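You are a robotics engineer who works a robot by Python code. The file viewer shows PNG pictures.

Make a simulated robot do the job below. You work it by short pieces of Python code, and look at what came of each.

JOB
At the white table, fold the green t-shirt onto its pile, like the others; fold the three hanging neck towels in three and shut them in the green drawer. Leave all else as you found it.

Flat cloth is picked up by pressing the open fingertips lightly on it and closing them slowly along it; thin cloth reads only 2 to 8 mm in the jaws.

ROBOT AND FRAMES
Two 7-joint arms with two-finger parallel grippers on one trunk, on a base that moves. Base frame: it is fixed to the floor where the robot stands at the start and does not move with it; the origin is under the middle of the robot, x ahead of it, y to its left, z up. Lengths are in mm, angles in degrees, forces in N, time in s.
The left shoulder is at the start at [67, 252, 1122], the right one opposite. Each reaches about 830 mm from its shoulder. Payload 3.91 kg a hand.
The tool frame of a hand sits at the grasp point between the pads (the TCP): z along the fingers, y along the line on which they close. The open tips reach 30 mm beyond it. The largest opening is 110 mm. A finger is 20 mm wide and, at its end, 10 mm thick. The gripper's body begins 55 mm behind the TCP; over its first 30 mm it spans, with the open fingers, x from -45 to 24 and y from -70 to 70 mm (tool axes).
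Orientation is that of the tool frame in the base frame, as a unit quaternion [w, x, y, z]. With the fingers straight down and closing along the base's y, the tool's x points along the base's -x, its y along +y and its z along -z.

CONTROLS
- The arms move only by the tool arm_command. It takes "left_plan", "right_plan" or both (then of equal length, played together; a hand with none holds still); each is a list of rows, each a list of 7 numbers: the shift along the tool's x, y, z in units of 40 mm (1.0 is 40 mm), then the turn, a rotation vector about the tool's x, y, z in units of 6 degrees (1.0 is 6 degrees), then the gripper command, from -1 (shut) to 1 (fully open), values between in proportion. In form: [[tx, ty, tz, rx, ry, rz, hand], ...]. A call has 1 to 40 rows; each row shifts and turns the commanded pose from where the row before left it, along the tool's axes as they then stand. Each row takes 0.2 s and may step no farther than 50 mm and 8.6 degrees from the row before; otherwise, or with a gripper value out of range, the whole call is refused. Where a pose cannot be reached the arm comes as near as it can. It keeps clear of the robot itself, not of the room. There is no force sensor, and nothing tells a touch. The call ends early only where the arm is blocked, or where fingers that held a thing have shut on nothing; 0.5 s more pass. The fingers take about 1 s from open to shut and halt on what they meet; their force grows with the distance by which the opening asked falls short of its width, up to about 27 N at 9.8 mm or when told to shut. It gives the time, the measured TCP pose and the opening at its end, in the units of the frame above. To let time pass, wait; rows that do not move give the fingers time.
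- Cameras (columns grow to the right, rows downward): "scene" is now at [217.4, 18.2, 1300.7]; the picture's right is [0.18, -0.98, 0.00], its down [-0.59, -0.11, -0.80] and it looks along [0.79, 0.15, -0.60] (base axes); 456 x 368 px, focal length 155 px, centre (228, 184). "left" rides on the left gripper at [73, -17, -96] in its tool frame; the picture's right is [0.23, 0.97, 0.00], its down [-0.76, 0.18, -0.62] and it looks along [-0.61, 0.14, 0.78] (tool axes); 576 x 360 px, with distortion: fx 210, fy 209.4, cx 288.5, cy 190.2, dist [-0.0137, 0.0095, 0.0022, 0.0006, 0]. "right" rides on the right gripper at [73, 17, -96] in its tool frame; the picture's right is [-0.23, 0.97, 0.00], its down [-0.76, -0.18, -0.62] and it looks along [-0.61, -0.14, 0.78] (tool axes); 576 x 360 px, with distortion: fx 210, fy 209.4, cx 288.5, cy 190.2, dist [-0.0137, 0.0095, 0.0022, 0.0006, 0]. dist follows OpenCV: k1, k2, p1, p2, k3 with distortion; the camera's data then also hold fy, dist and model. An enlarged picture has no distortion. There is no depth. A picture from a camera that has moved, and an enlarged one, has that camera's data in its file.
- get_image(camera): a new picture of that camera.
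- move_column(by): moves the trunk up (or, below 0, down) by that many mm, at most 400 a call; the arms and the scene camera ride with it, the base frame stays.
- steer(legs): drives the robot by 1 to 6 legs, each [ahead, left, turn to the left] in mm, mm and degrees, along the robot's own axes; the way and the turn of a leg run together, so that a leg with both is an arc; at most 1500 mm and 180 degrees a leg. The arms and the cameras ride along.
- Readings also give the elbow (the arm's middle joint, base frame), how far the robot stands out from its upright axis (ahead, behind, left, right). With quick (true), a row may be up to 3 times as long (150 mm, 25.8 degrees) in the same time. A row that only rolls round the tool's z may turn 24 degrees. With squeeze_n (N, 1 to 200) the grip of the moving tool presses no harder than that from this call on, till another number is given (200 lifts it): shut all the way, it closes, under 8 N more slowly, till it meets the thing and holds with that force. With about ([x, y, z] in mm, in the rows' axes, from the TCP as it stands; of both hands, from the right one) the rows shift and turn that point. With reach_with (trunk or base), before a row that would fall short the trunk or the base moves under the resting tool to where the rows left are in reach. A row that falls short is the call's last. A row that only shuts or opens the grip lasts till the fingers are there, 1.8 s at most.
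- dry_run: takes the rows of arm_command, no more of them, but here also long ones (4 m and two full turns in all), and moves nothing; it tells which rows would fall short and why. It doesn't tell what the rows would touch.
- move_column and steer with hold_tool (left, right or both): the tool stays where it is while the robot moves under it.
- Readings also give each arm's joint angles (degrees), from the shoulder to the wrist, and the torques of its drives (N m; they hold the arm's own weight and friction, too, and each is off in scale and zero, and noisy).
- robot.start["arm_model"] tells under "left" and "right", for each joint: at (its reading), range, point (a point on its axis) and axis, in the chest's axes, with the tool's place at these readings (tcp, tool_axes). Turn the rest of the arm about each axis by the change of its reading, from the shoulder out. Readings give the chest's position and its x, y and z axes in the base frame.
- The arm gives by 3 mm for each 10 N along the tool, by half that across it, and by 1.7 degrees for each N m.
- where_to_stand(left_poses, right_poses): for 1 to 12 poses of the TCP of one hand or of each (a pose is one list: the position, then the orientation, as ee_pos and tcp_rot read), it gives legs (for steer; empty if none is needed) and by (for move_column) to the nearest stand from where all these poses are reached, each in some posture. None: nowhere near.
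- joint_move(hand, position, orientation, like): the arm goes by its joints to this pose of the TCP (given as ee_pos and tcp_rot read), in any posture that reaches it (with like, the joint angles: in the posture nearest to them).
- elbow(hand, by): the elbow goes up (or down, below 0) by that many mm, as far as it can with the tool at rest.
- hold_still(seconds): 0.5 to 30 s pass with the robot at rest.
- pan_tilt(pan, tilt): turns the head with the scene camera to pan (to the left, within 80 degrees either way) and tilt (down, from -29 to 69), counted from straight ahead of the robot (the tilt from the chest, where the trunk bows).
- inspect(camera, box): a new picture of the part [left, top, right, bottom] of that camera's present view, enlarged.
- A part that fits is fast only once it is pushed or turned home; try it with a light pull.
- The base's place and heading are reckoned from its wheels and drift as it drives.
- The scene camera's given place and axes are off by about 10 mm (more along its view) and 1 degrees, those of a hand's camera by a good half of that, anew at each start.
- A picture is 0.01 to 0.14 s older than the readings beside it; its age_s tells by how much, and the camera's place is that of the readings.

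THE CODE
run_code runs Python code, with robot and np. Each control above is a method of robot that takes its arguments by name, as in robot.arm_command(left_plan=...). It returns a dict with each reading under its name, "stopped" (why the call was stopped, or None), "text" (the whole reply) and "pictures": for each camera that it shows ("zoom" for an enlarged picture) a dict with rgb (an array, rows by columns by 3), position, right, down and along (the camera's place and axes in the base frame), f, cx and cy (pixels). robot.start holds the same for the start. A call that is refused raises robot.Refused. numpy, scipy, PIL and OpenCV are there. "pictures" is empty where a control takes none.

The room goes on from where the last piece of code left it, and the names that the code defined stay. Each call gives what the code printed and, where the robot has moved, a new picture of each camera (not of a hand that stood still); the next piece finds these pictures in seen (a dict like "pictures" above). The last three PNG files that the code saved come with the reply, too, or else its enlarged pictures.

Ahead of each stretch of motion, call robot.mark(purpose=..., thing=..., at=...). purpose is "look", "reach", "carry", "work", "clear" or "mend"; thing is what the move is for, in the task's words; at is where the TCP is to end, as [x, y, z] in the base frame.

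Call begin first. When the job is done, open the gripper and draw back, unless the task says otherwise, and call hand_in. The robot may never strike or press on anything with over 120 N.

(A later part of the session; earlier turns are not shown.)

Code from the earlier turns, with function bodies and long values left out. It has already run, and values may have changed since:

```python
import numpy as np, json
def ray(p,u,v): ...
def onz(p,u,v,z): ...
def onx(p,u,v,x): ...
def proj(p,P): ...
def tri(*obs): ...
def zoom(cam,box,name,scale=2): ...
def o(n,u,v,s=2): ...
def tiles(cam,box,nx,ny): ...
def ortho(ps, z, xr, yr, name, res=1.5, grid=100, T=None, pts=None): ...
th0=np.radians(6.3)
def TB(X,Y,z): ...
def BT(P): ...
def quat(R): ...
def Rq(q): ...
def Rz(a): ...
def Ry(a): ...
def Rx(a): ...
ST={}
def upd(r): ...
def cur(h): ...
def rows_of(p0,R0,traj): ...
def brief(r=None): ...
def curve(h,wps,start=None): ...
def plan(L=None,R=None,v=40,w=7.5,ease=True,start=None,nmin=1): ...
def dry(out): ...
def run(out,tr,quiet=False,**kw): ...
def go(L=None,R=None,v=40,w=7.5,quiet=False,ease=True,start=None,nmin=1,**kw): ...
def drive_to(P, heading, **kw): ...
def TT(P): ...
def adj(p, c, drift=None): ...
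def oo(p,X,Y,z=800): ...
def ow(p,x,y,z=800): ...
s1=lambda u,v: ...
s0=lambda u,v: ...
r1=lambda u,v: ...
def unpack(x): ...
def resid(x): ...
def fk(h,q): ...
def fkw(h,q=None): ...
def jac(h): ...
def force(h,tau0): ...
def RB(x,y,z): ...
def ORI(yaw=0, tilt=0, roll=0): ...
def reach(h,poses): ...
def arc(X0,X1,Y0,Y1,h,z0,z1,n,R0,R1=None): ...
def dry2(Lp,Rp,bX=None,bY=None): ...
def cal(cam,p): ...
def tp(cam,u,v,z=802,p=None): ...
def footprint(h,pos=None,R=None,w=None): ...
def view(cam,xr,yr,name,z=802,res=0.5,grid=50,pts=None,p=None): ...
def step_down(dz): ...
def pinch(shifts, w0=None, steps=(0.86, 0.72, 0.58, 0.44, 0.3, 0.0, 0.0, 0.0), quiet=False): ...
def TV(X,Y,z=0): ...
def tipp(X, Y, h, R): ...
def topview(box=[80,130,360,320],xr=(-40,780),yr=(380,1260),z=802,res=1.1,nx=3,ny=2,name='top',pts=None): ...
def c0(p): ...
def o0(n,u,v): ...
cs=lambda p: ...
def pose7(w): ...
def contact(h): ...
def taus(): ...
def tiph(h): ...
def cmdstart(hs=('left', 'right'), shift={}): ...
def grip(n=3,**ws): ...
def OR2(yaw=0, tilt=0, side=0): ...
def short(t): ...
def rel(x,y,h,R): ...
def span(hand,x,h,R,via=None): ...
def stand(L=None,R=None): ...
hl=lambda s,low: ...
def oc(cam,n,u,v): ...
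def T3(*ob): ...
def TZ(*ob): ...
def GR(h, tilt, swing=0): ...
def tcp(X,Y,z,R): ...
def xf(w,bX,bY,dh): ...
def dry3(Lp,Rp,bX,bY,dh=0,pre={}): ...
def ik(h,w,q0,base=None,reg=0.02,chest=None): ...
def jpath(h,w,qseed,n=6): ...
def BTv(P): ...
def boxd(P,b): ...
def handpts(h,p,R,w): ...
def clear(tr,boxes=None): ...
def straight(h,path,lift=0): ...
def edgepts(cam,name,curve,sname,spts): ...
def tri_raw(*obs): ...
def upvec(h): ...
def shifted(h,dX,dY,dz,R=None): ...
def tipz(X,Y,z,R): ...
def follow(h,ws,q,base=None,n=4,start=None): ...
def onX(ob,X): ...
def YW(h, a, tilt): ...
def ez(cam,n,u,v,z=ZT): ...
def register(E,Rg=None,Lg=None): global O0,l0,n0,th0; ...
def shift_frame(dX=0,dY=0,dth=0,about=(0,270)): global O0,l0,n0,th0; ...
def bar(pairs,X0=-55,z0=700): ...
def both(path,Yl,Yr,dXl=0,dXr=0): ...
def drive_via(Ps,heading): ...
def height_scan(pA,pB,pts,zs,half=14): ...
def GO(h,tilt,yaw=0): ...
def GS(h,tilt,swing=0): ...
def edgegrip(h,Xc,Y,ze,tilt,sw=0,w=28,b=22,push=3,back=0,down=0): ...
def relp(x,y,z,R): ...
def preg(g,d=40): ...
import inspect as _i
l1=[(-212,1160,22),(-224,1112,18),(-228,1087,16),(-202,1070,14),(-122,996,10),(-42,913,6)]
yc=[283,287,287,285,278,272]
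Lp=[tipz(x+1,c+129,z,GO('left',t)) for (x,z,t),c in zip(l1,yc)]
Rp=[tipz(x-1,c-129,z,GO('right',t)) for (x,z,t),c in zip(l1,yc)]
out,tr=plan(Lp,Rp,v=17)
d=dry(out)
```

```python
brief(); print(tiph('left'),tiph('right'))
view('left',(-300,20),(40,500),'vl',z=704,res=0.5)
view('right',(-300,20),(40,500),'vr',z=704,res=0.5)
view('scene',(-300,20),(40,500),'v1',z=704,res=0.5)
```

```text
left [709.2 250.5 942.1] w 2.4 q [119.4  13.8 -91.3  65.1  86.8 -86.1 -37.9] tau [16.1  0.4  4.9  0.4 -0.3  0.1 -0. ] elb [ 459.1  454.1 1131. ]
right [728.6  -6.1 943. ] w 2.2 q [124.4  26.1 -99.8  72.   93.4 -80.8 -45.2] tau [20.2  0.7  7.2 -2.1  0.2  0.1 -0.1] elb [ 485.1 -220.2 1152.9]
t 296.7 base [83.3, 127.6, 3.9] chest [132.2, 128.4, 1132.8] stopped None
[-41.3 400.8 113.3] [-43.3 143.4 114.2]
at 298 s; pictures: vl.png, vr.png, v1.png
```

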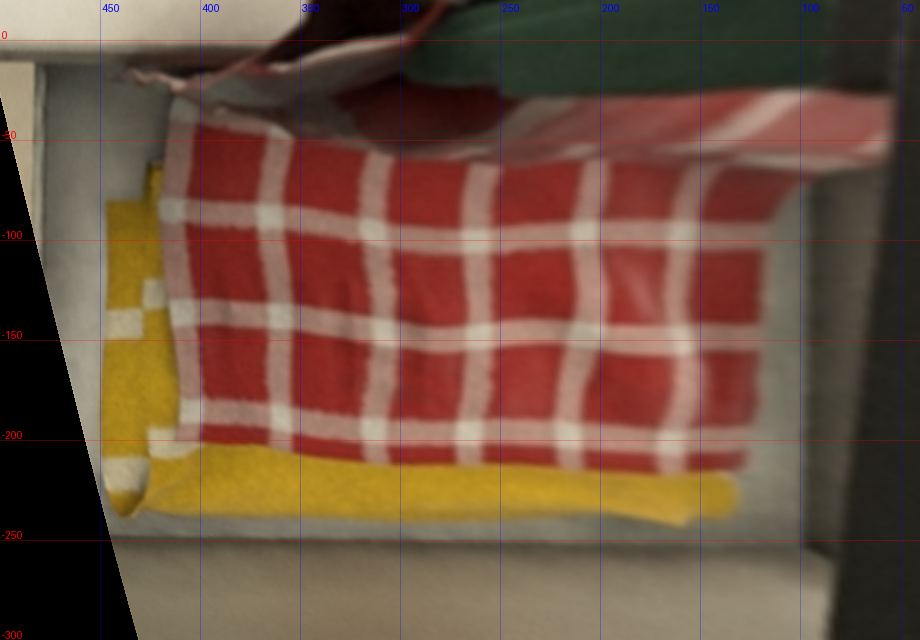

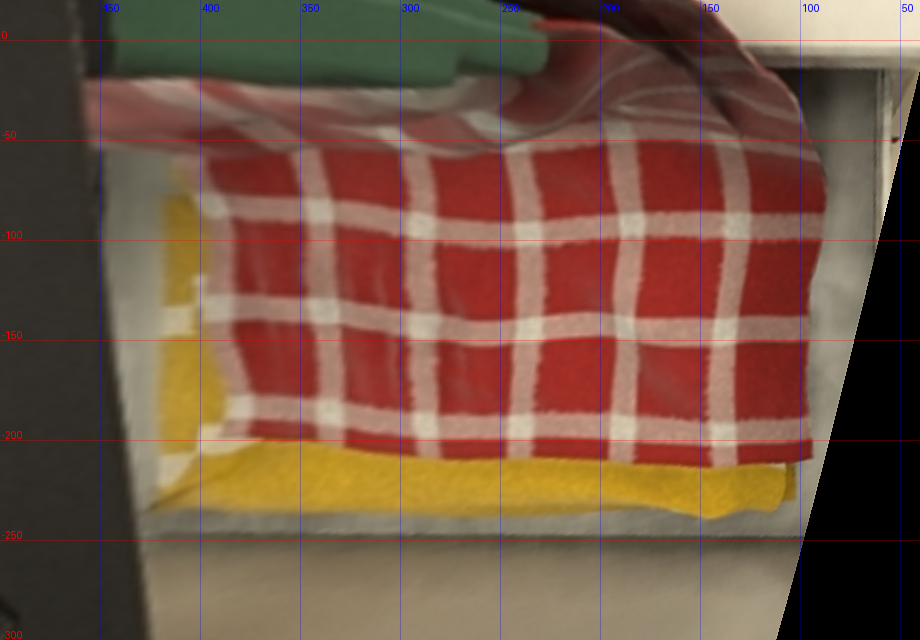

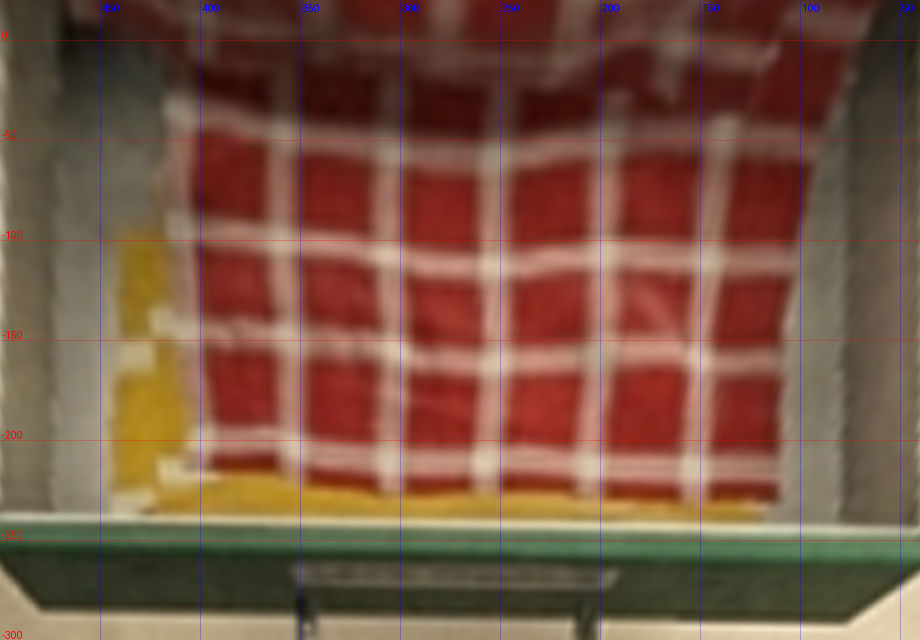

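```python
l2=[(-58,892,8),(-128,815,12),(-197,737,15)]
Lp=[tipz(x+2,271+129,z,GO('left',t)) for (x,z,t) in l2]
Rp=[tipz(x-2,271-129,z,GO('right',t)) for (x,z,t) in l2]
out,tr=plan(Lp,Rp,v=20); d=dry(out); print(len(out['left']),d,clear(tr))
if d.startswith('every'):
    run(out,tr); zoom('scene',[150,150,350,310],'z1'); print(tiph('left'),tiph('right'))
```

```text
13 every row is in reach {'left:drawer': (36, 12), 'right:drawer': (37, 12)}
left err [-0.2  0.3  1.1] ang 0.3
right err [-1.2  0.5  1. ] ang 0.3
left [551.3 236.9 767.1] w 2.4 q [ 104.9   25.3 -105.2  105.8   56.9  -72.9   -0.2] tau [12.4 -0.3  5.2  1.8 -0.5 -0.1 -0. ] elb [ 427.1  518.2 1045.1]
right [567.9 -20.4 767. ] w 2.2 q [ 110.5   40.1 -112.5  112.8   57.1  -65.    -7. ] tau [14.6  1.6  7.7  0.9 -0.   0.1 -0. ] elb [ 447.7 -296.1 1077.1]
t 300.9 base [83.3, 127.6, 3.9] chest [132.2, 128.3, 1132.9] stopped None
[-195.3  400.3  -60.9] [-200.3  142.5  -61. ]
at 301 s; pictures: scene, right, left, z1.png
```

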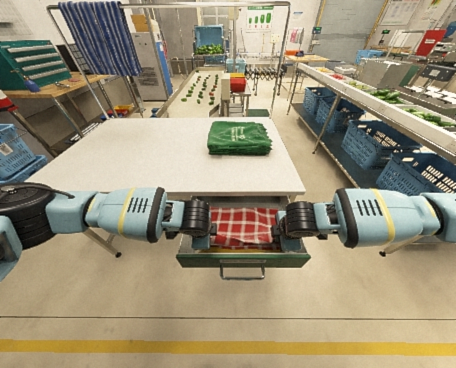

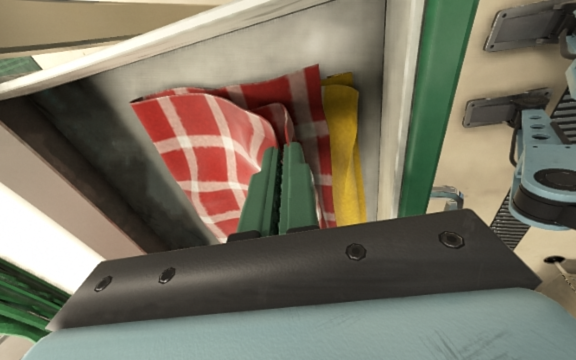

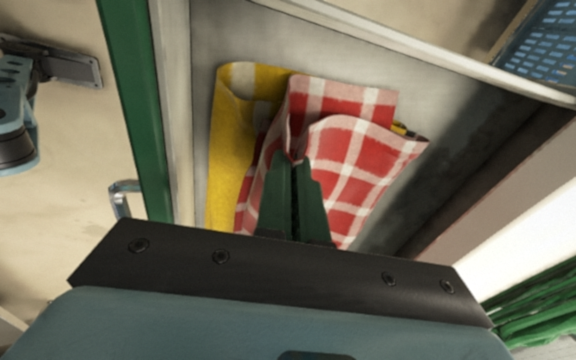

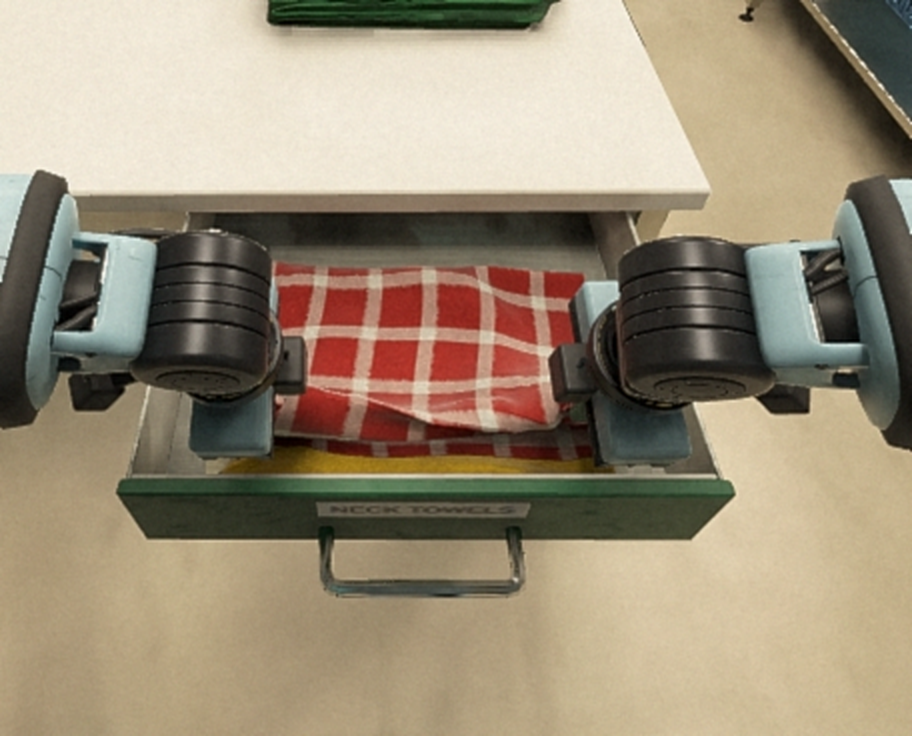

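```python
go([tipz(-200,400,729,GO('left',15))],[tipz(-210,142,729,GO('right',15))],v=12,quiet=True)
Lp=[tipz(-202,400,790,GO('left',15))+(22,),tipz(-200,402,880,GO('left',18))+(24,)]
Rp=[tipz(-211,142,790,GO('right',15))+(22,),tipz(-205,142,880,GO('right',18))+(24,)]
robot.mark(purpose='clear',thing='red neck towel',at=[float(v) for v in Lp[-1][0]])
grip(2,left=20,right=20)
go(Lp,Rp,v=30)
view('left',(-300,20),(40,500),'vl',z=700,res=0.5)
view('right',(-300,20),(40,500),'vr',z=700,res=0.5)
zoom('scene',[150,150,350,310],'z1')
```

```text
left err [ 0.6 -1.  -0.2] ang 0.3
right err [-0.5  0.7  0.6] ang 0.5
left [545.5 237.  908.3] w 23.2 q [118.   28.4 -96.1 116.9  69.4 -84.7   0.9] tau [12.9 -0.1  5.3  0.6 -0.4 -0.  -0.2] elb [ 430.   534.  1119.9]
right [561.1 -20.8 909.1] w 23.2 q [ 124.9   45.4 -104.4  124.8   70.5  -76.5   -8.5] tau [14.5  1.2  7.4 -0.9 -0.1 -0.   0. ] elb [ 435. -321. 1147.]
t 304.7 base [83.3, 127.6, 3.9] chest [132.4, 128.3, 1132.6] stopped None
at 305 s; pictures: scene, right, left, vl.png, vr.png, z1.png
```

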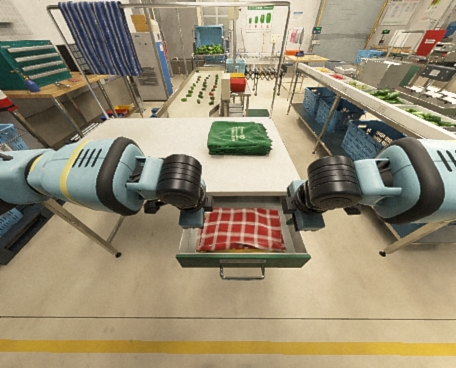

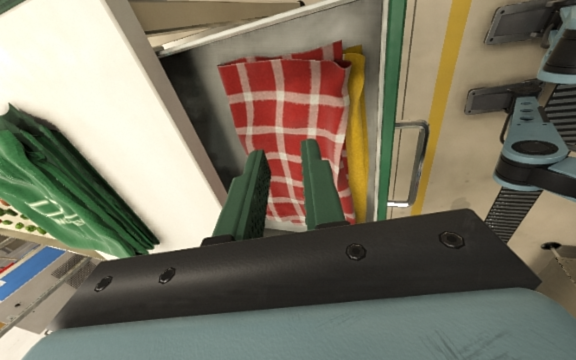

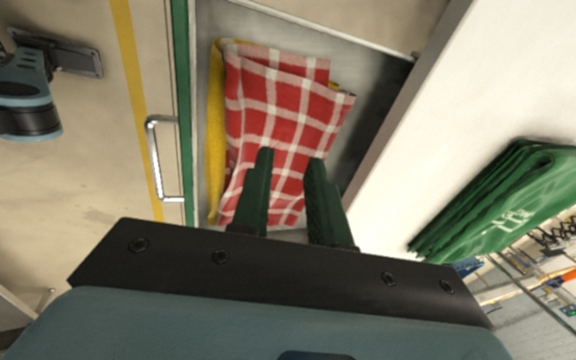

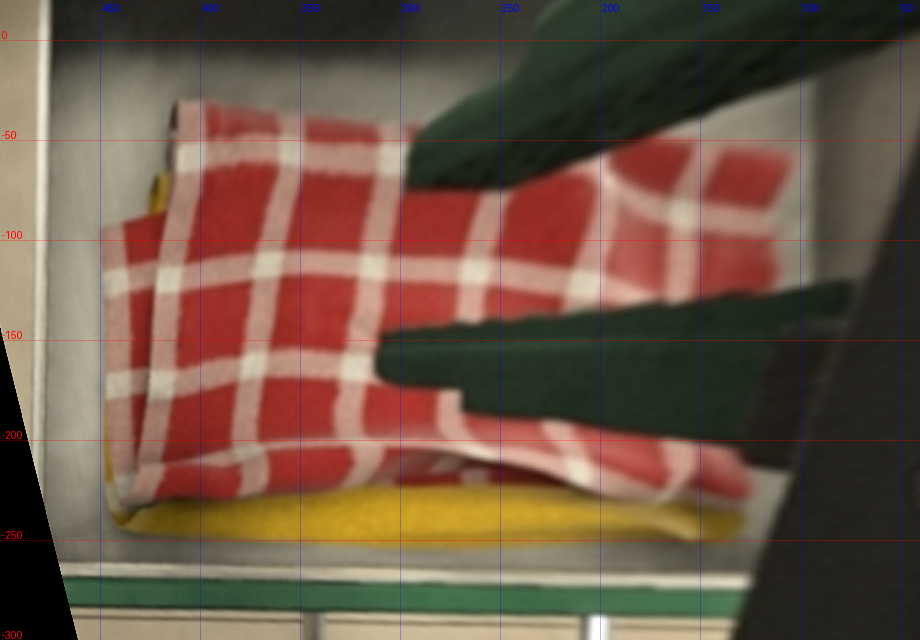

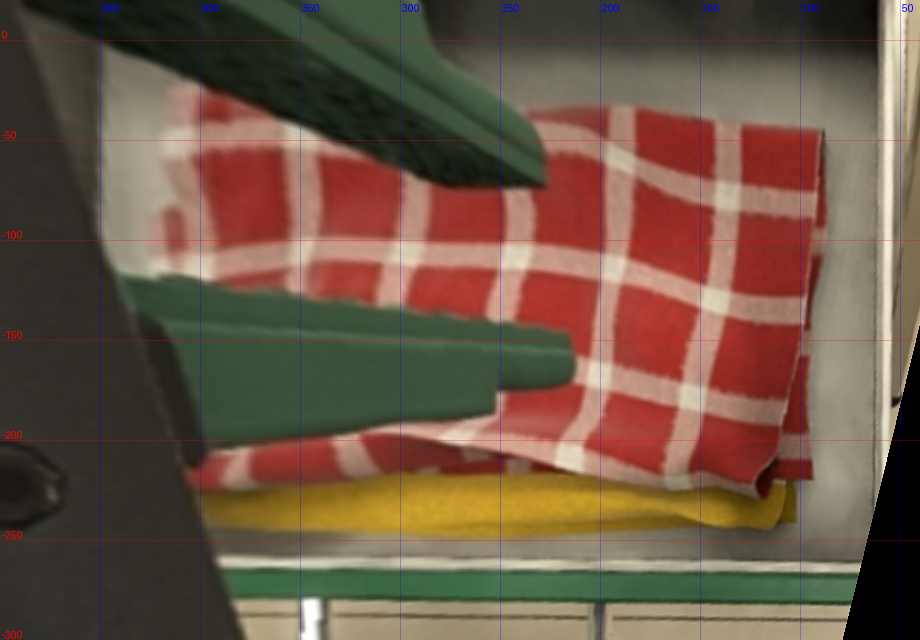

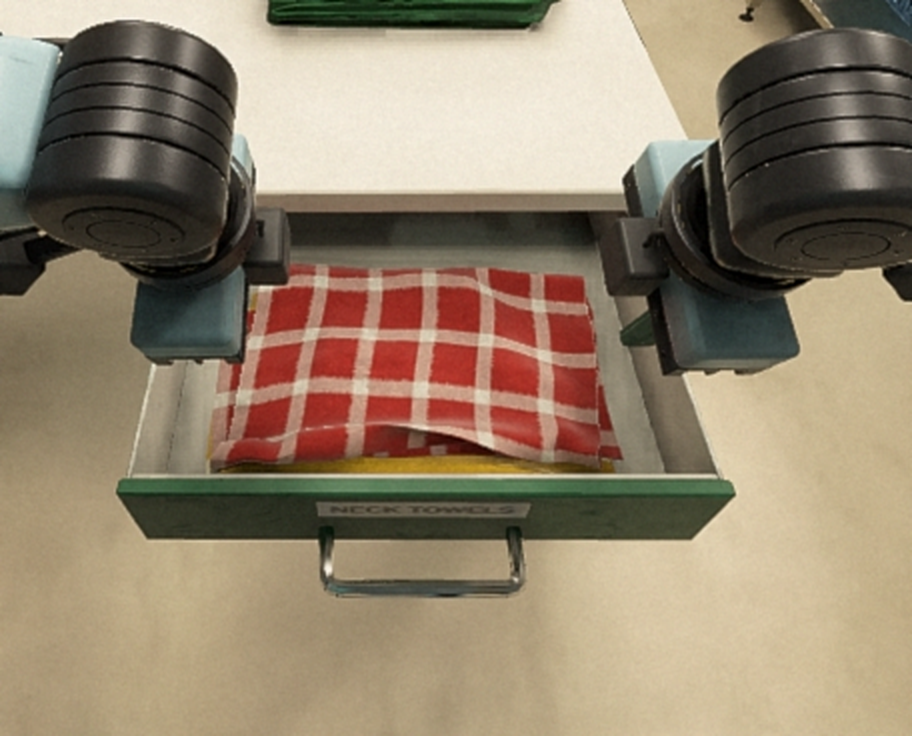

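```python
b=BT(ST['robot x, y, heading'][:2]); print(b, ST['robot x, y, heading'])
BX,BY=-82,866
def relw(h,x,y,z,R,w):  # tips relative to the present base, table axes
    return tipz(b[0]+x,b[1]+y,z,R)+(w,)
preL=[relw('left',540,140,960,GO('left',50),24),relw('left',600,215,1030,GO('left',95),24),relw('left',635,255,1062,GO('left',122),24)]
preR=[relw('right',540,-120,960,GO('right',50),24),relw('right',600,-45,1030,GO('right',95),24),relw('right',635,0,1062,GO('right',122),24)]
out,tr=plan(preL,preR,v=40); print(len(out['left']),dry(out),clear(tr))
for sw in (0,6,-6):
  for tl in (131,136):
    gL=edgegrip('left',682,1126,1080,tl,sw,w=24,b=23,push=2); gR=edgegrip('right',682,869,1080,tl,sw,w=24,b=23,push=2)
    print(sw,tl,dry3([preg(gL),gL],[preg(gR),gR],BX,BY,dh=np.degrees(th0)-6.3,pre={'left':preL,'right':preR})[:400])
```

```text
[-678.5  330.5] [83.3, 127.6, 3.9]
15 every row is in reach {}
0 131 every row is in reach
0 136 every row is in reach
6 131 every row is in reach
6 136 every row is in reach
-6 131 every row is in reach
-6 136 right hand would fall short: row 5 (row 5: the arm would meet the robot's body; short by 30.0 mm and 0.0 degrees; the last pose is in reach with the trunk moved by -50.0 mm; with reach_with the robot looks for a place from which the rows are in reach)
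at 305 s; pictures: scene
```

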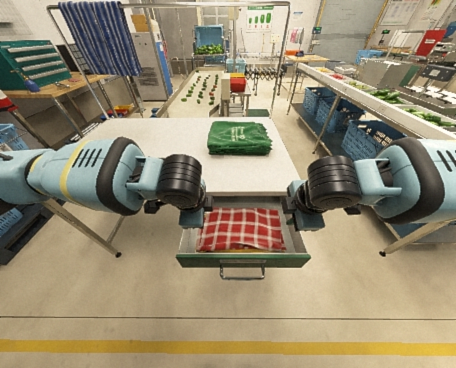

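```python
BX,BY=-82,858
preL=[relw('left',540,145,960,GO('left',50),24),relw('left',600,222,1030,GO('left',95),24),relw('left',635,265,1062,GS('left',122,4),24)]
preR=[relw('right',540,-115,960,GO('right',50),24),relw('right',600,-38,1030,GO('right',95),24),relw('right',635,8,1062,GS('right',122,4),24)]
gL=edgegrip('left',682,1126,1080,134,6,w=24,b=23,push=2); gR=edgegrip('right',682,869,1080,134,6,w=24,b=23,push=2)
d=dry3([preg(gL),gL],[preg(gR),gR],BX,BY,dh=np.degrees(th0)-6.3,pre={'left':preL,'right':preR}); print(d)
if d.startswith('every'):
    robot.mark(purpose='reach',thing='blue neck towel',at=[float(v) for v in gL[0]])
    go(preL,preR,v=40)
    drive_via([TB(-430,745,0),TB(BX,BY,0)],np.degrees(th0))
    brief(); print(tiph('left'),tiph('right'))
```

```text
every row is in reach
left err [ 0.9  0.1 -0.1] ang 0.3
right err [-0.5 -0.2 -0.1] ang 0.5
left [ 669.7  440.6 1046. ] w 23.2 q [ 109.9   50.9 -111.9  109.6  -52.9  -86.2   34.1] tau [12.4  1.   6.1  1.3 -0.9 -0.4 -0.1] elb [ 343.   635.9 1080.1]
right [ 689.8  184.2 1046. ] w 23.2 q [ 116.9    5.5 -120.6   90.6  -34.   -98.8   28.7] tau [19.   0.8  7.1 -1.  -0.6 -0.3  0. ] elb [ 500.  -104.9 1102. ]
t 308.2 base [83.3, 127.6, 3.9] chest [132.3, 128.2, 1132.6] stopped None
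[[242.  418.3   0. ]
 [347.1 115.7   0.9]] -> [-88.2 854.9] 4.6 None
left [1211.8 1021.8 1046.7] w 23.2 q [ 110.    50.9 -111.8  109.7  -52.9  -86.2   34. ] tau [11.9  0.7  5.5  1.1 -1.  -0.4 -0.1] elb [ 882.1 1213.1 1079.9]
right [1236.2  766.1 1045.9] w 23.2 q [ 117.     5.5 -120.6   90.6  -33.8  -98.8   28.7] tau [18.3  1.5  7.3 -1.6 -0.5 -0.3 -0. ] elb [1050.   474.2 1102. ]
t 314.7 base [627.7, 699.5, 4.6] chest [679.1, 702.1, 1132.4] stopped None
[ 546.1 1129.8  263.5] [549.  872.8 262.9]
at 315 s; pictures: scene, right, left
```

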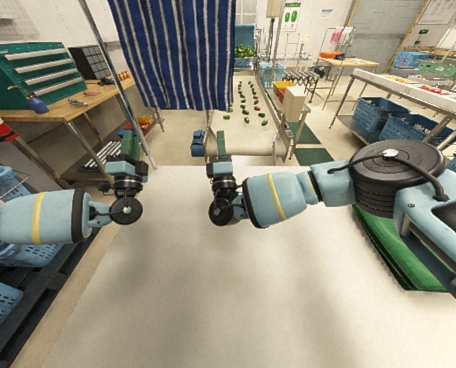

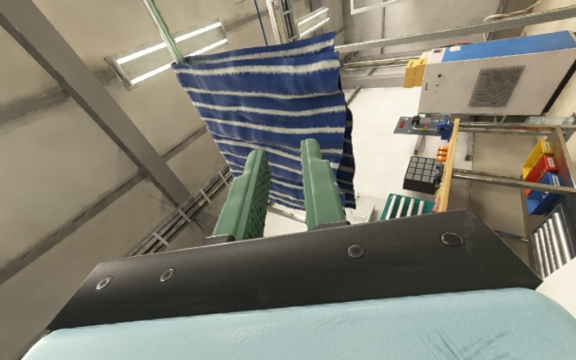

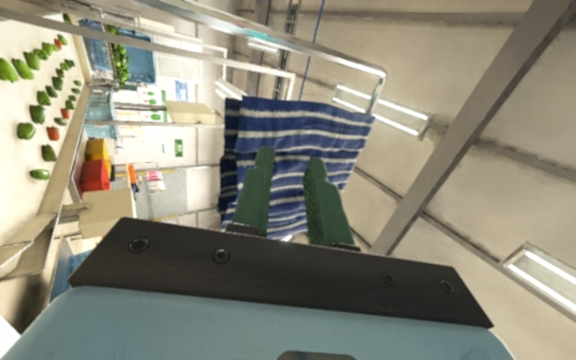

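```python
zoom('scene',[125,50,255,154],'zs'); zoom('left',[190,80,310,200],'zl'); zoom('right',[270,15,400,135],'zr')
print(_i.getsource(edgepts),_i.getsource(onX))
```

```text
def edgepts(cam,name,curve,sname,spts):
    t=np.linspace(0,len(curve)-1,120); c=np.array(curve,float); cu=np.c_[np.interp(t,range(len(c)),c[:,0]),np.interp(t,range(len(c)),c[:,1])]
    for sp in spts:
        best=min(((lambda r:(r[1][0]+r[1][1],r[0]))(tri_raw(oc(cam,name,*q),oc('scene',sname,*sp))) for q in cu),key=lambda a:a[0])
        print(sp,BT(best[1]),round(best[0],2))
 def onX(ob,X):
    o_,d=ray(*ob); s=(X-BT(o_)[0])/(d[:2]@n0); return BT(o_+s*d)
at 315 s; pictures: zs.png, zl.png, zr.png
```

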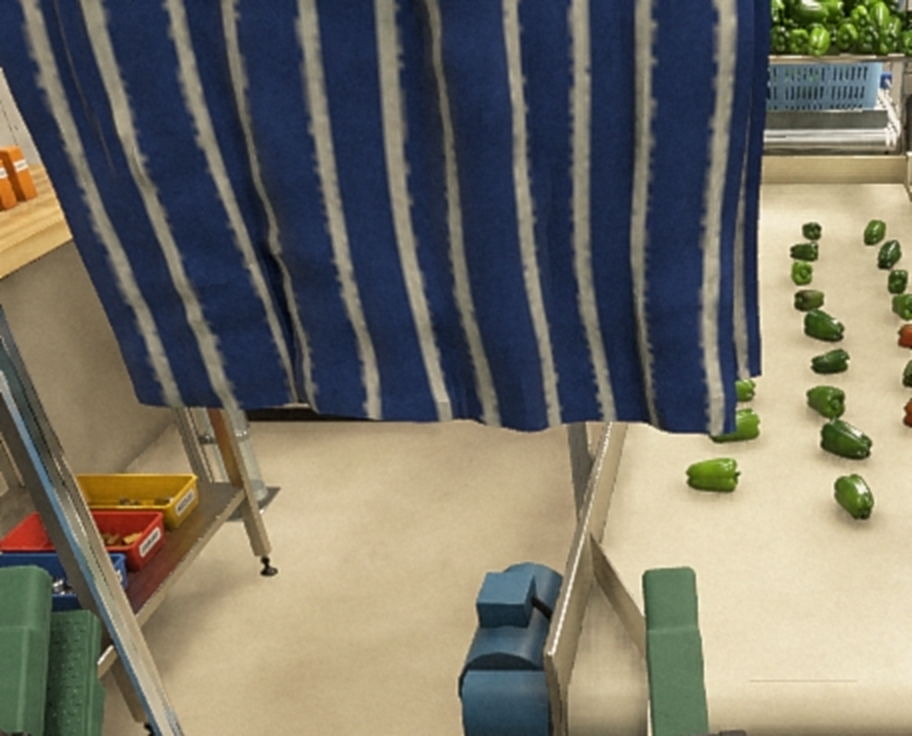

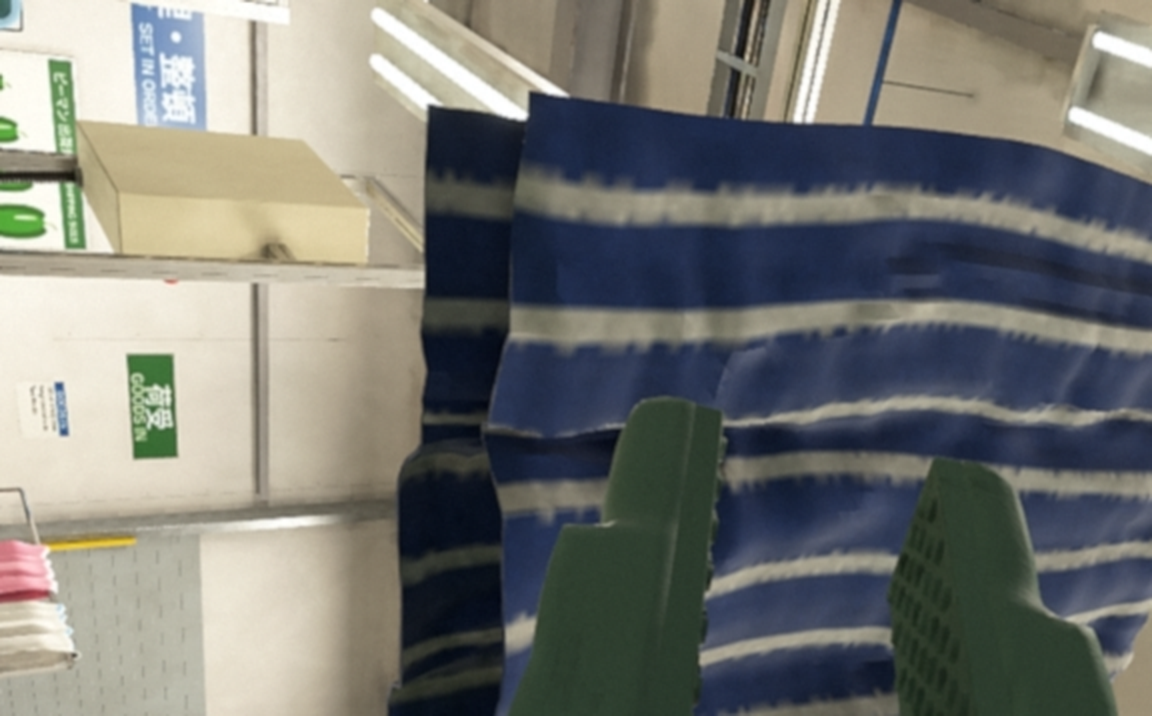

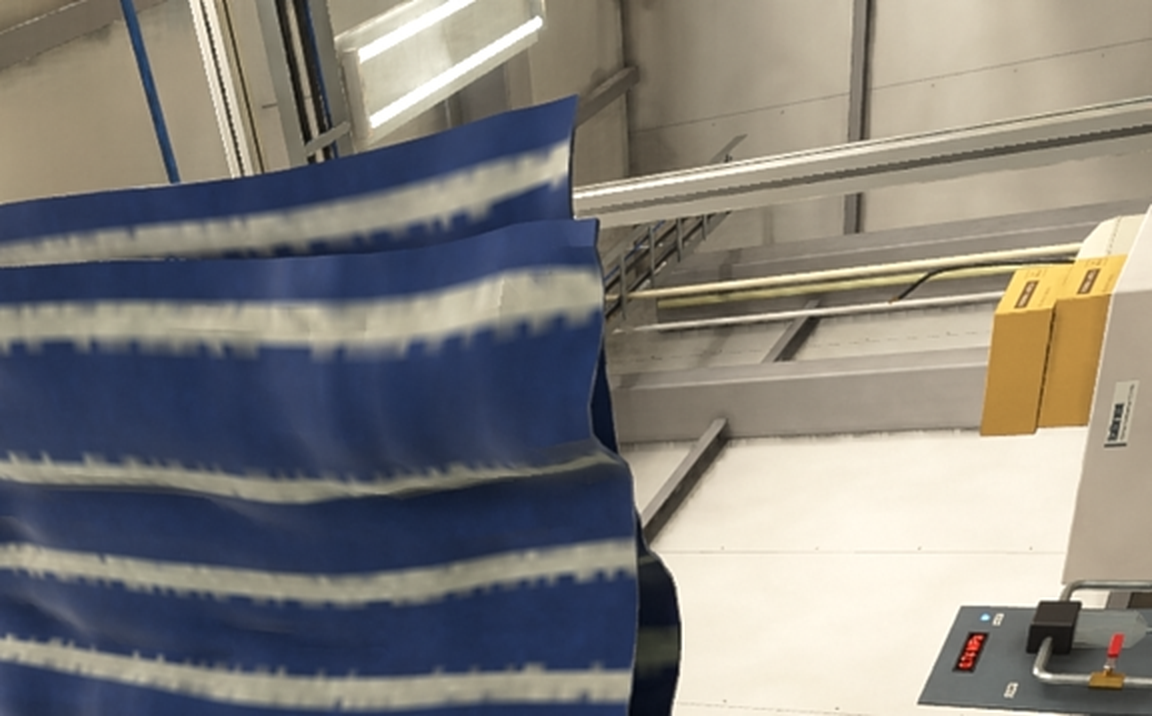

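```python
for n,a,s_ in [('corner',(531,92),(142,404)),('s1',(516,190),(176,406)),('s2',(510,322),(231,408)),('s3',(485,428),(296,401)),('s4',(497,497),(313,408)),('s5',(503,637),(374,418))]:
    print('L',n,TZ(oc('left','zl',*a),oc('scene','zs',*s_)))
for n,a,s_ in [('corner',(598,219),(735,431)),('s11',(603,290),(717,434)),('s10',(615,457),(655,424)),('s9',(637,557),(608,421)),('s8',(633,686),(553,426)),('back corner',(577,95),(761,375)),('back s11',(570,160),(744,378))]:
    print('R',n,TZ(oc('right','zr',*a),oc('scene','zs',*s_)))
for X in (700,715,730,745): print(X,'back L corner',onX(oc('left','zl',429,106),X),'s1',onX(oc('left','zl',426,192),X))
zoom('right',[290,90,390,215],'zr2'); zoom('left',[200,150,300,240],'zl2')
```

```text
L corner (array([ 693.8, 1135.6, 1087.7]), [0.7, 0.7])
L s1 (array([ 691.8, 1117.4, 1086.6]), [0.5, 0.5])
L s2 (array([ 688.9, 1089.9, 1086.6]), [0.3, 0.3])
L s3 (array([ 697.1, 1060.5, 1086.7]), [0.4, 0.4])
L s4 (array([ 685.8, 1048.6, 1086.8]), [0.9, 0.9])
L s5 (array([ 673.7, 1016.7, 1086.4]), [0.7, 0.7])
R corner (array([ 685.7,  842.8, 1076.3]), [3.2, 3.2])
R s11 (array([ 683.7,  852.3, 1075.6]), [2.6, 2.6])
R s10 (array([ 690.6,  882.7, 1078.3]), [2.6, 2.6])
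R s9 (array([ 697.6,  906.1, 1077.8]), [3.0, 3.0])
R s8 (array([ 691.9,  932.6, 1078. ]), [3.3, 3.3])
R back corner (array([ 716.3,  829.9, 1091.6]), [3.0, 3.0])
R back s11 (array([ 711.7,  838.4, 1091.8]), [3.0, 3.0])
700 back L corner [ 700.  1129.9 1069.9] s1 [ 700.  1113.  1070.3]
715 back L corner [ 715.  1126.3 1075.2] s1 [ 715.  1108.5 1075.6]
730 back L corner [ 730.  1122.8 1080.6] s1 [ 730. 1104. 1081.]
745 back L corner [ 745.  1119.2 1085.9] s1 [ 745.  1099.4 1086.3]
at 315 s; pictures: zr2.png, zl2.png
```

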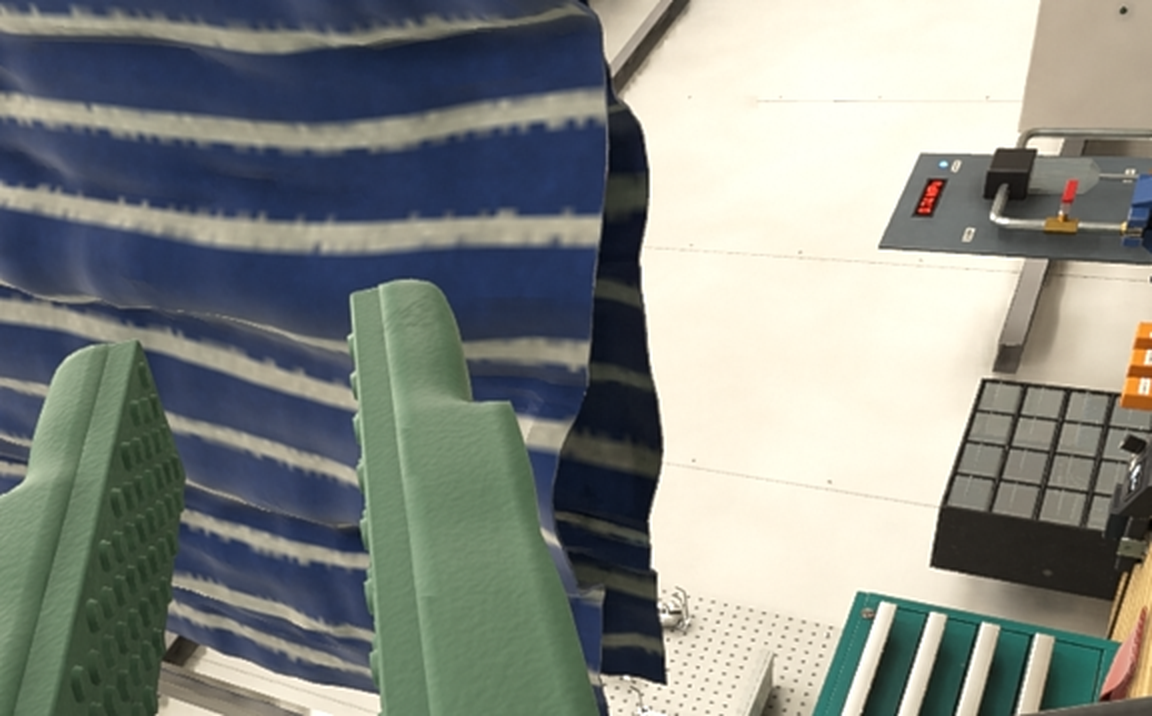

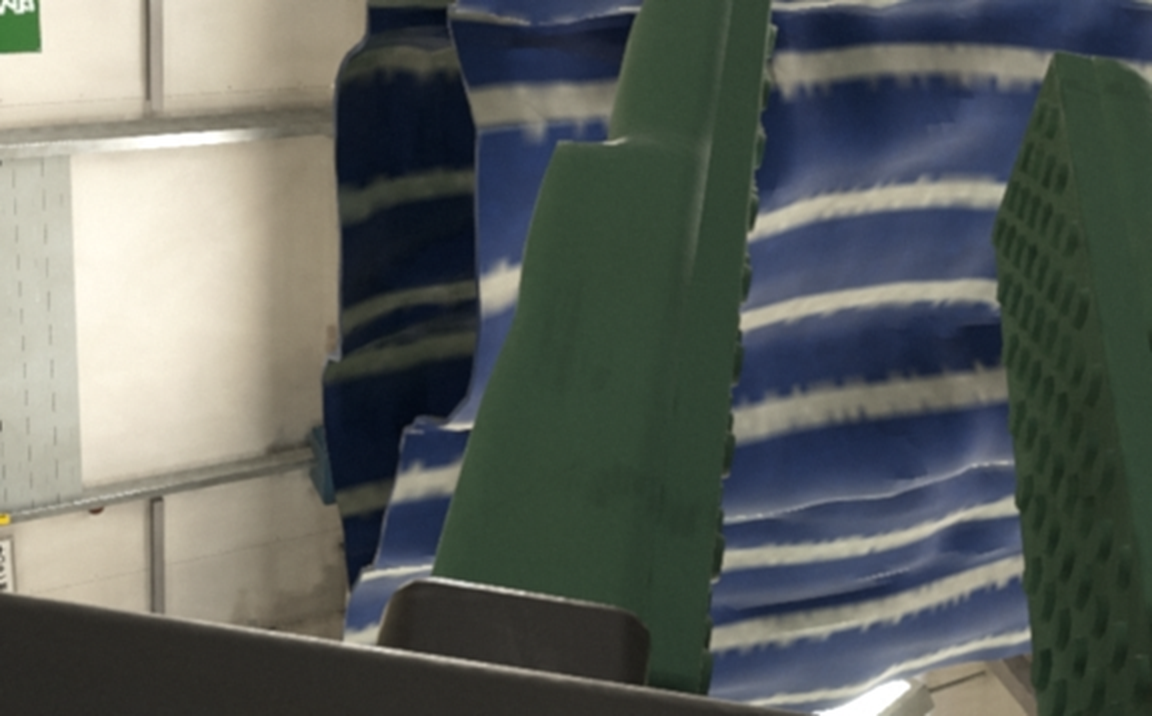

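```python
print('back L corner',TZ(oc('left','zl',429,106),oc('right','zr2',664,682)))
print('back L s1',TZ(oc('left','zl',426,192),oc('right','zr2',660,642)))
print('back L s2',TZ(oc('left','zl',421,314),oc('right','zr2',656,580)))
print('front s5',TZ(oc('left','zl',503,637),oc('right','zr2',545,520)))
print('front s6',TZ(oc('left','zl2',480,285),oc('right','zr2',570,432)))
print('front s8',TZ(oc('left','zl2',395,485),oc('right','zr',633,686)))
print('front s9',TZ(oc('left','zl2',360,572),oc('right','zr',637,557)))
for X in (680,687,694): print(X,onX(oc('right','zr',598,219),X),onX(oc('right','zr',603,290),X),onX(oc('right','zr',590,400),X),onX(oc('right','zr',615,457),X))
for X in (685,692): print(X,onX(oc('left','zl',531,92),X),onX(oc('left','zl',516,190),X),onX(oc('left','zl',510,322),X))
```

```text
back L corner (array([ 726.2, 1123.5, 1080.8]), [1.5, 1.5])
back L s1 (array([ 727.5, 1104.5, 1081.9]), [1.7, 1.7])
back L s2 (array([ 727.8, 1075.3, 1082.5]), [1.7, 1.7])
front s5 (array([ 680.4, 1010. , 1092.6]), [3.3, 3.3])
front s6 (array([ 701.2,  997.5, 1097.7]), [1.3, 1.3])
front s8 (array([ 709.5,  940. , 1087.4]), [0.9, 0.9])
front s9 (array([ 713.8,  910.6, 1084.4]), [0.8, 0.8])
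680 [ 680.   838.4 1074.7] [ 680.   848.8 1074.6] [ 680.   866.  1078.5] [ 680.   876.  1074.6]
687 [ 687.   840.  1077.6] [ 687.   850.6 1077.6] [ 687.   868.4 1081.5] [ 687.   878.7 1077.5]
694 [ 694.   841.5 1080.5] [ 694.   852.5 1080.5] [ 694.   870.8 1084.6] [ 694.   881.5 1080.5]
685 [ 685.  1137.9 1084.4] [ 685.  1119.1 1083.2] [ 685.  1091.3 1084.7]
692 [ 692.  1136.4 1087.4] [ 692.  1117.  1086.2] [ 692.  1088.4 1087.8]
at 315 s; pictures: none, as the robot has not moved
```

```python
print('s5',TZ(oc('left','zl2',480,285),oc('right','zr2',545,520)),TZ(oc('scene','zs',374,418),oc('right','zr2',545,520)))
print('s7',TZ(oc('left','zl2',395,485),oc('right','zr2',587,355)),TZ(oc('left','zl2',395,485),oc('scene','zs',491,425)),TZ(oc('scene','zs',491,425),oc('right','zr2',587,355)))
print('s8',TZ(oc('left','zl2',360,572),oc('right','zr',633,686)),TZ(oc('left','zl2',360,572),oc('scene','zs',553,426)))
print('s9',TZ(oc('left','zl2',345,635),oc('right','zr',637,557)),TZ(oc('left','zl2',345,635),oc('scene','zs',608,421)))
```

```text
s5 (array([ 681.2, 1010.9, 1093.2]), [3.1, 3.1]) (array([ 674.3, 1012.2, 1091. ]), [6.1, 6.1])
s7 (array([ 687.3,  959.8, 1081.2]), [1.9, 1.9]) (array([ 684.4,  963.9, 1078.7]), [0.9, 0.9]) (array([ 685.1,  961.9, 1081.2]), [3.1, 3.1])
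s8 (array([ 694.3,  930.3, 1078. ]), [1.9, 1.9]) (array([ 691.2,  934.9, 1075.5]), [0.9, 0.9])
s9 (array([ 701.2,  904.5, 1078.2]), [1.8, 1.8]) (array([ 698.4,  908.7, 1075.5]), [0.4, 0.4])
at 315 s; pictures: none, as the robot has not moved
```

```python
gL=edgegrip('left',692,1111,1086,134,3,w=24,b=23,push=2); gR=edgegrip('right',688,866,1078,133,0,w=24,b=23,push=2)
out,tr=plan([preg(gL),gL],[preg(gR),gR],v=25); d=dry(out); print(d,clear(tr))
if d.startswith('every'):
    go([preg(gL,32)],[preg(gR,32)],v=30)
    zoom('left',[220,60,370,200],'zl'); zoom('right',[220,50,370,200],'zr'); zoom('scene',[125,70,255,174],'zs')
```

```text
every row is in reach {'left:table': (59, 5), 'left:postL': (56, 7), 'right:table': (54, 5)}
left err [-0.5 -0.4  0.6] ang 0.3
right err [-0.5  0.1  0.4] ang 0.1
left [1349.5 1013.4 1058. ] w 23.2 q [ 106.9   28.4 -107.9   63.6  -60.   -78.7   56. ] tau [16.   0.5  4.7 -0.3 -0.5 -0.6 -0.1] elb [ 961.8 1112.  1054.8]
right [1364.7  772.5 1050.3] w 23.2 q [ 106.3  -10.8 -120.4   34.6  -41.2  -79.7   49.7] tau [21.4 -0.5  4.  -2.8 -0.1 -0.5 -0.1] elb [1020.9  565.9 1043.9]
t 316.4 base [628.0, 699.6, 4.6] chest [678.7, 702.0, 1132.7] stopped None
at 316 s; pictures: scene, right, left, zl.png, zr.png, zs.png
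```

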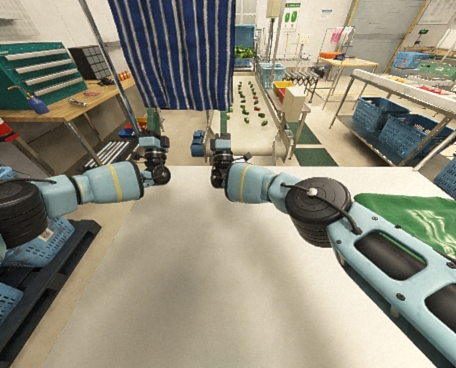

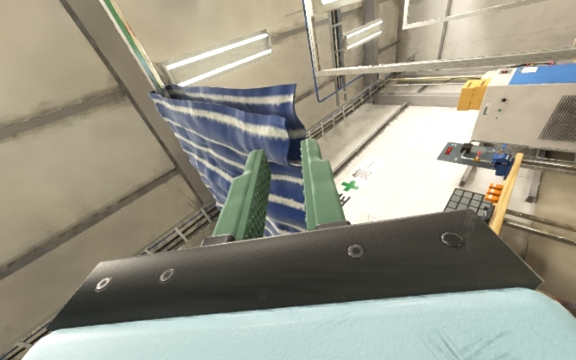

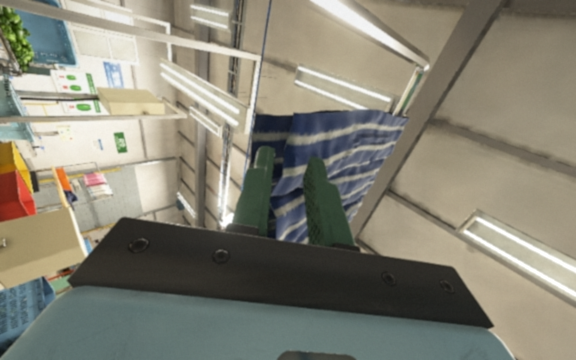

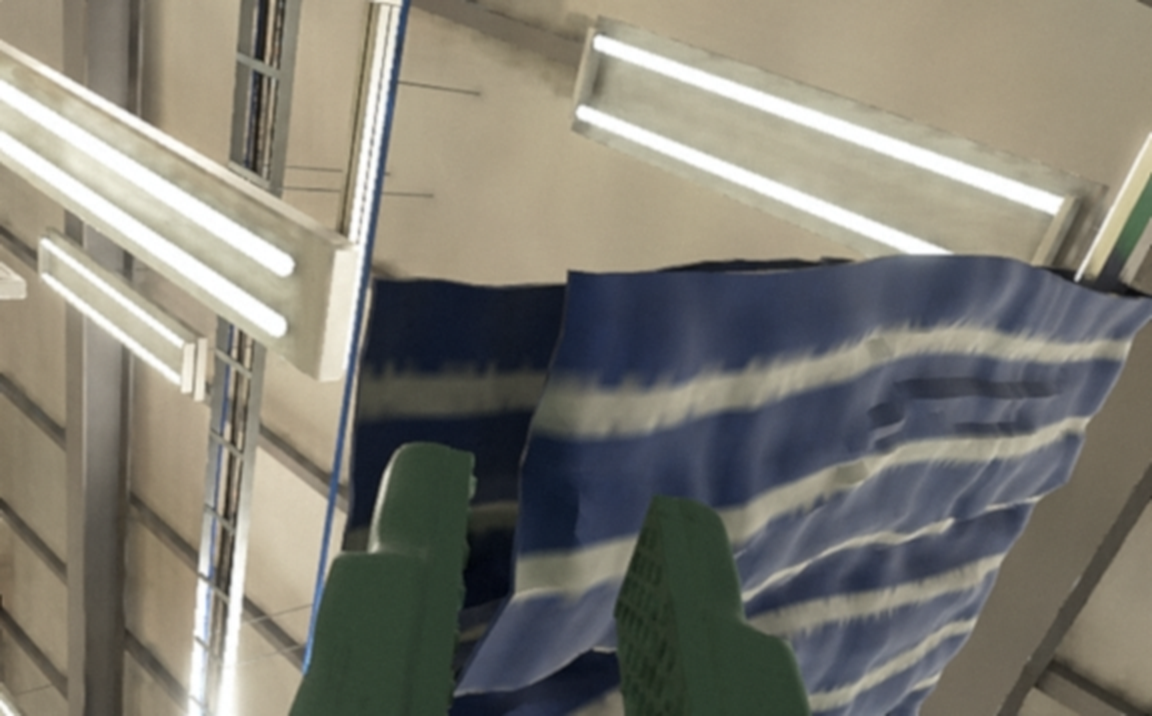

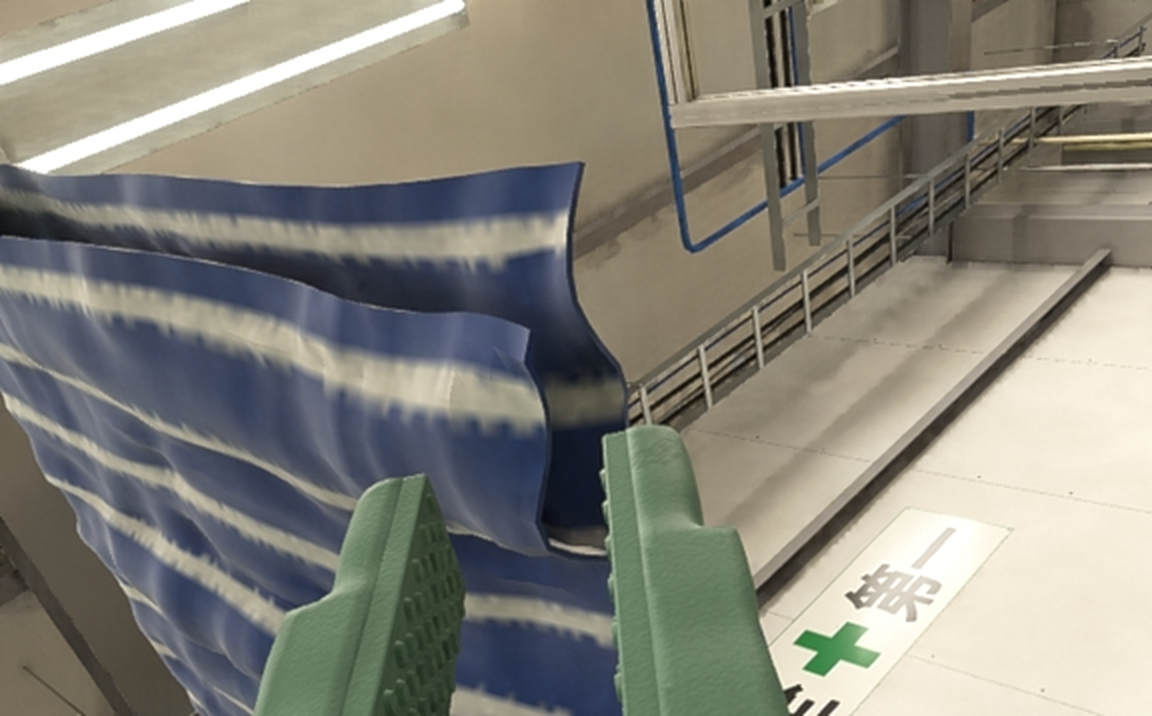

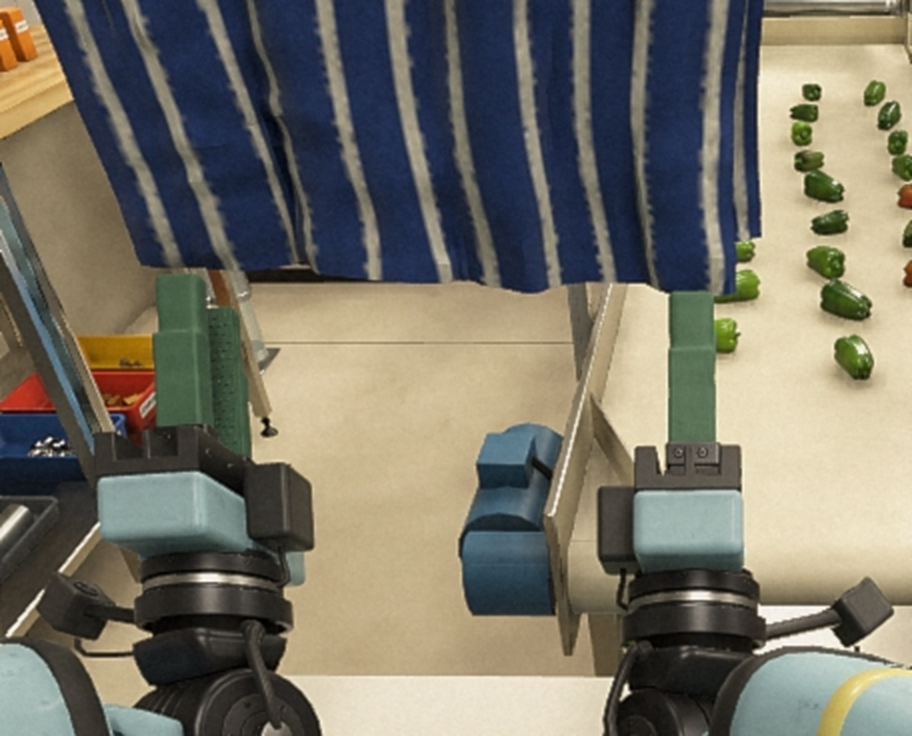

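```python
def intool(h,Pt):
    p,R=cur(h); return R.T@(TB(*Pt)-p)
for n,a,s_ in [('corner',(569,270),(142,266)),('s1',(537,408),(176,268)),('s2',(515,578),(231,270))]:
    Pt,e=TZ(oc('left','zl',*a),oc('scene','zs',*s_)); print('L',n,Pt,e,intool('left',Pt))
for n,a,s_ in [('corner',(528,330),(735,289)),('s11',(547,412),(717,294)),('s10',(570,552),(655,285))]:
    Pt,e=TZ(oc('right','zr',*a),oc('scene','zs',*s_)); print('R',n,Pt,e,intool('right',Pt))
Pt,e=TZ(oc('right','zr',583,162),oc('scene','zs',761,237)); print('R back',Pt,e,intool('right',Pt))
for X in (720,727,734): Pt=onX(oc('left','zl',357,395),X); print('L back s1',Pt,intool('left',Pt))
for X in (708,715,722): Pt=onX(oc('right','zr',627,395),X); print('R back s10',Pt,intool('right',Pt))
print(upvec('left')@cur('left')[1][:,1],upvec('right')@cur('right')[1][:,1])
```

```text
L corner [ 693.5 1136.  1087.4] [0.6, 0.6] [26.  -4.2 47.9]
L s1 [ 691.6 1117.8 1086.5] [0.4, 0.4] [ 7.9 -3.5 44.9]
L s2 [ 688.2 1090.3 1086.8] [0.2, 0.2] [-19.4  -0.9  41.2]
R corner [ 687.2  842.8 1077.4] [3.3, 3.3] [23.3  4.  44. ]
R s11 [ 685.2  852.9 1075.6] [2.0, 2.0] [13.2  4.  41.3]
R s10 [ 687.3  881.7 1080.4] [3.7, 3.7] [-15.7   1.8  46.1]
R back [ 718.   829.6 1090.8] [3.1, 3.1] [36.4 15.2 75.7]
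L back s1 [ 720.  1107.7 1077.1] [ -2.9 -30.1  58.1]
L back s1 [ 727.  1103.9 1082.9] [ -7.2 -30.9  67. ]
L back s1 [ 734.  1100.2 1088.7] [-11.4 -31.6  75.9]
R back s10 [ 708.   859.7 1081.7] [ 6.4 15.  62.1]
R back s10 [ 715.   863.9 1088.6] [ 2.2 14.8 71.9]
R back s10 [ 722.   868.  1095.4] [-2.  14.6 81.7]
0.9999999999999999 -0.9999999999999998
at 316 s; pictures: none, as the robot has not moved
```

```python
go([preg(gL,-2)],[preg(gR,0)],v=14,quiet=True)
pinch({h:upvec(h)*7+cur(h)[1][:,2]*3 for h in('left','right')},steps=(0.55,0,0,0))
print(tiph('left'),tiph('right'))
zoom('left',[220,60,370,200],'zl'); zoom('right',[220,50,370,200],'zr'); zoom('scene',[125,70,255,174],'zs')
```

```text
left [1371.4 1018.  1087.7] w 1.9 q [ 109.3   27.  -106.6   59.3  -59.5  -73.6   57.4] tau [16.9 -0.1  4.7 -1.2 -0.7 -0.5 -0.1] elb [ 969.1 1105.1 1067. ]
right [1385.8  774.  1079.3] w 1.9 q [102.8 -12.6 -98.9  25.3 -61.6 -68.8  49.1] tau [20.8 -1.2  3.2 -1.6 -0.4 -0.5 -0. ] elb [1013.7  578.9 1034.1]
t 319.4 base [628.0, 699.6, 4.6] chest [678.8, 702.2, 1132.0] stopped None
[ 701.1 1111.6  309.5] [695.5 865.8 300.7]
at 320 s; pictures: scene, right, left, zl.png, zr.png, zs.png
```

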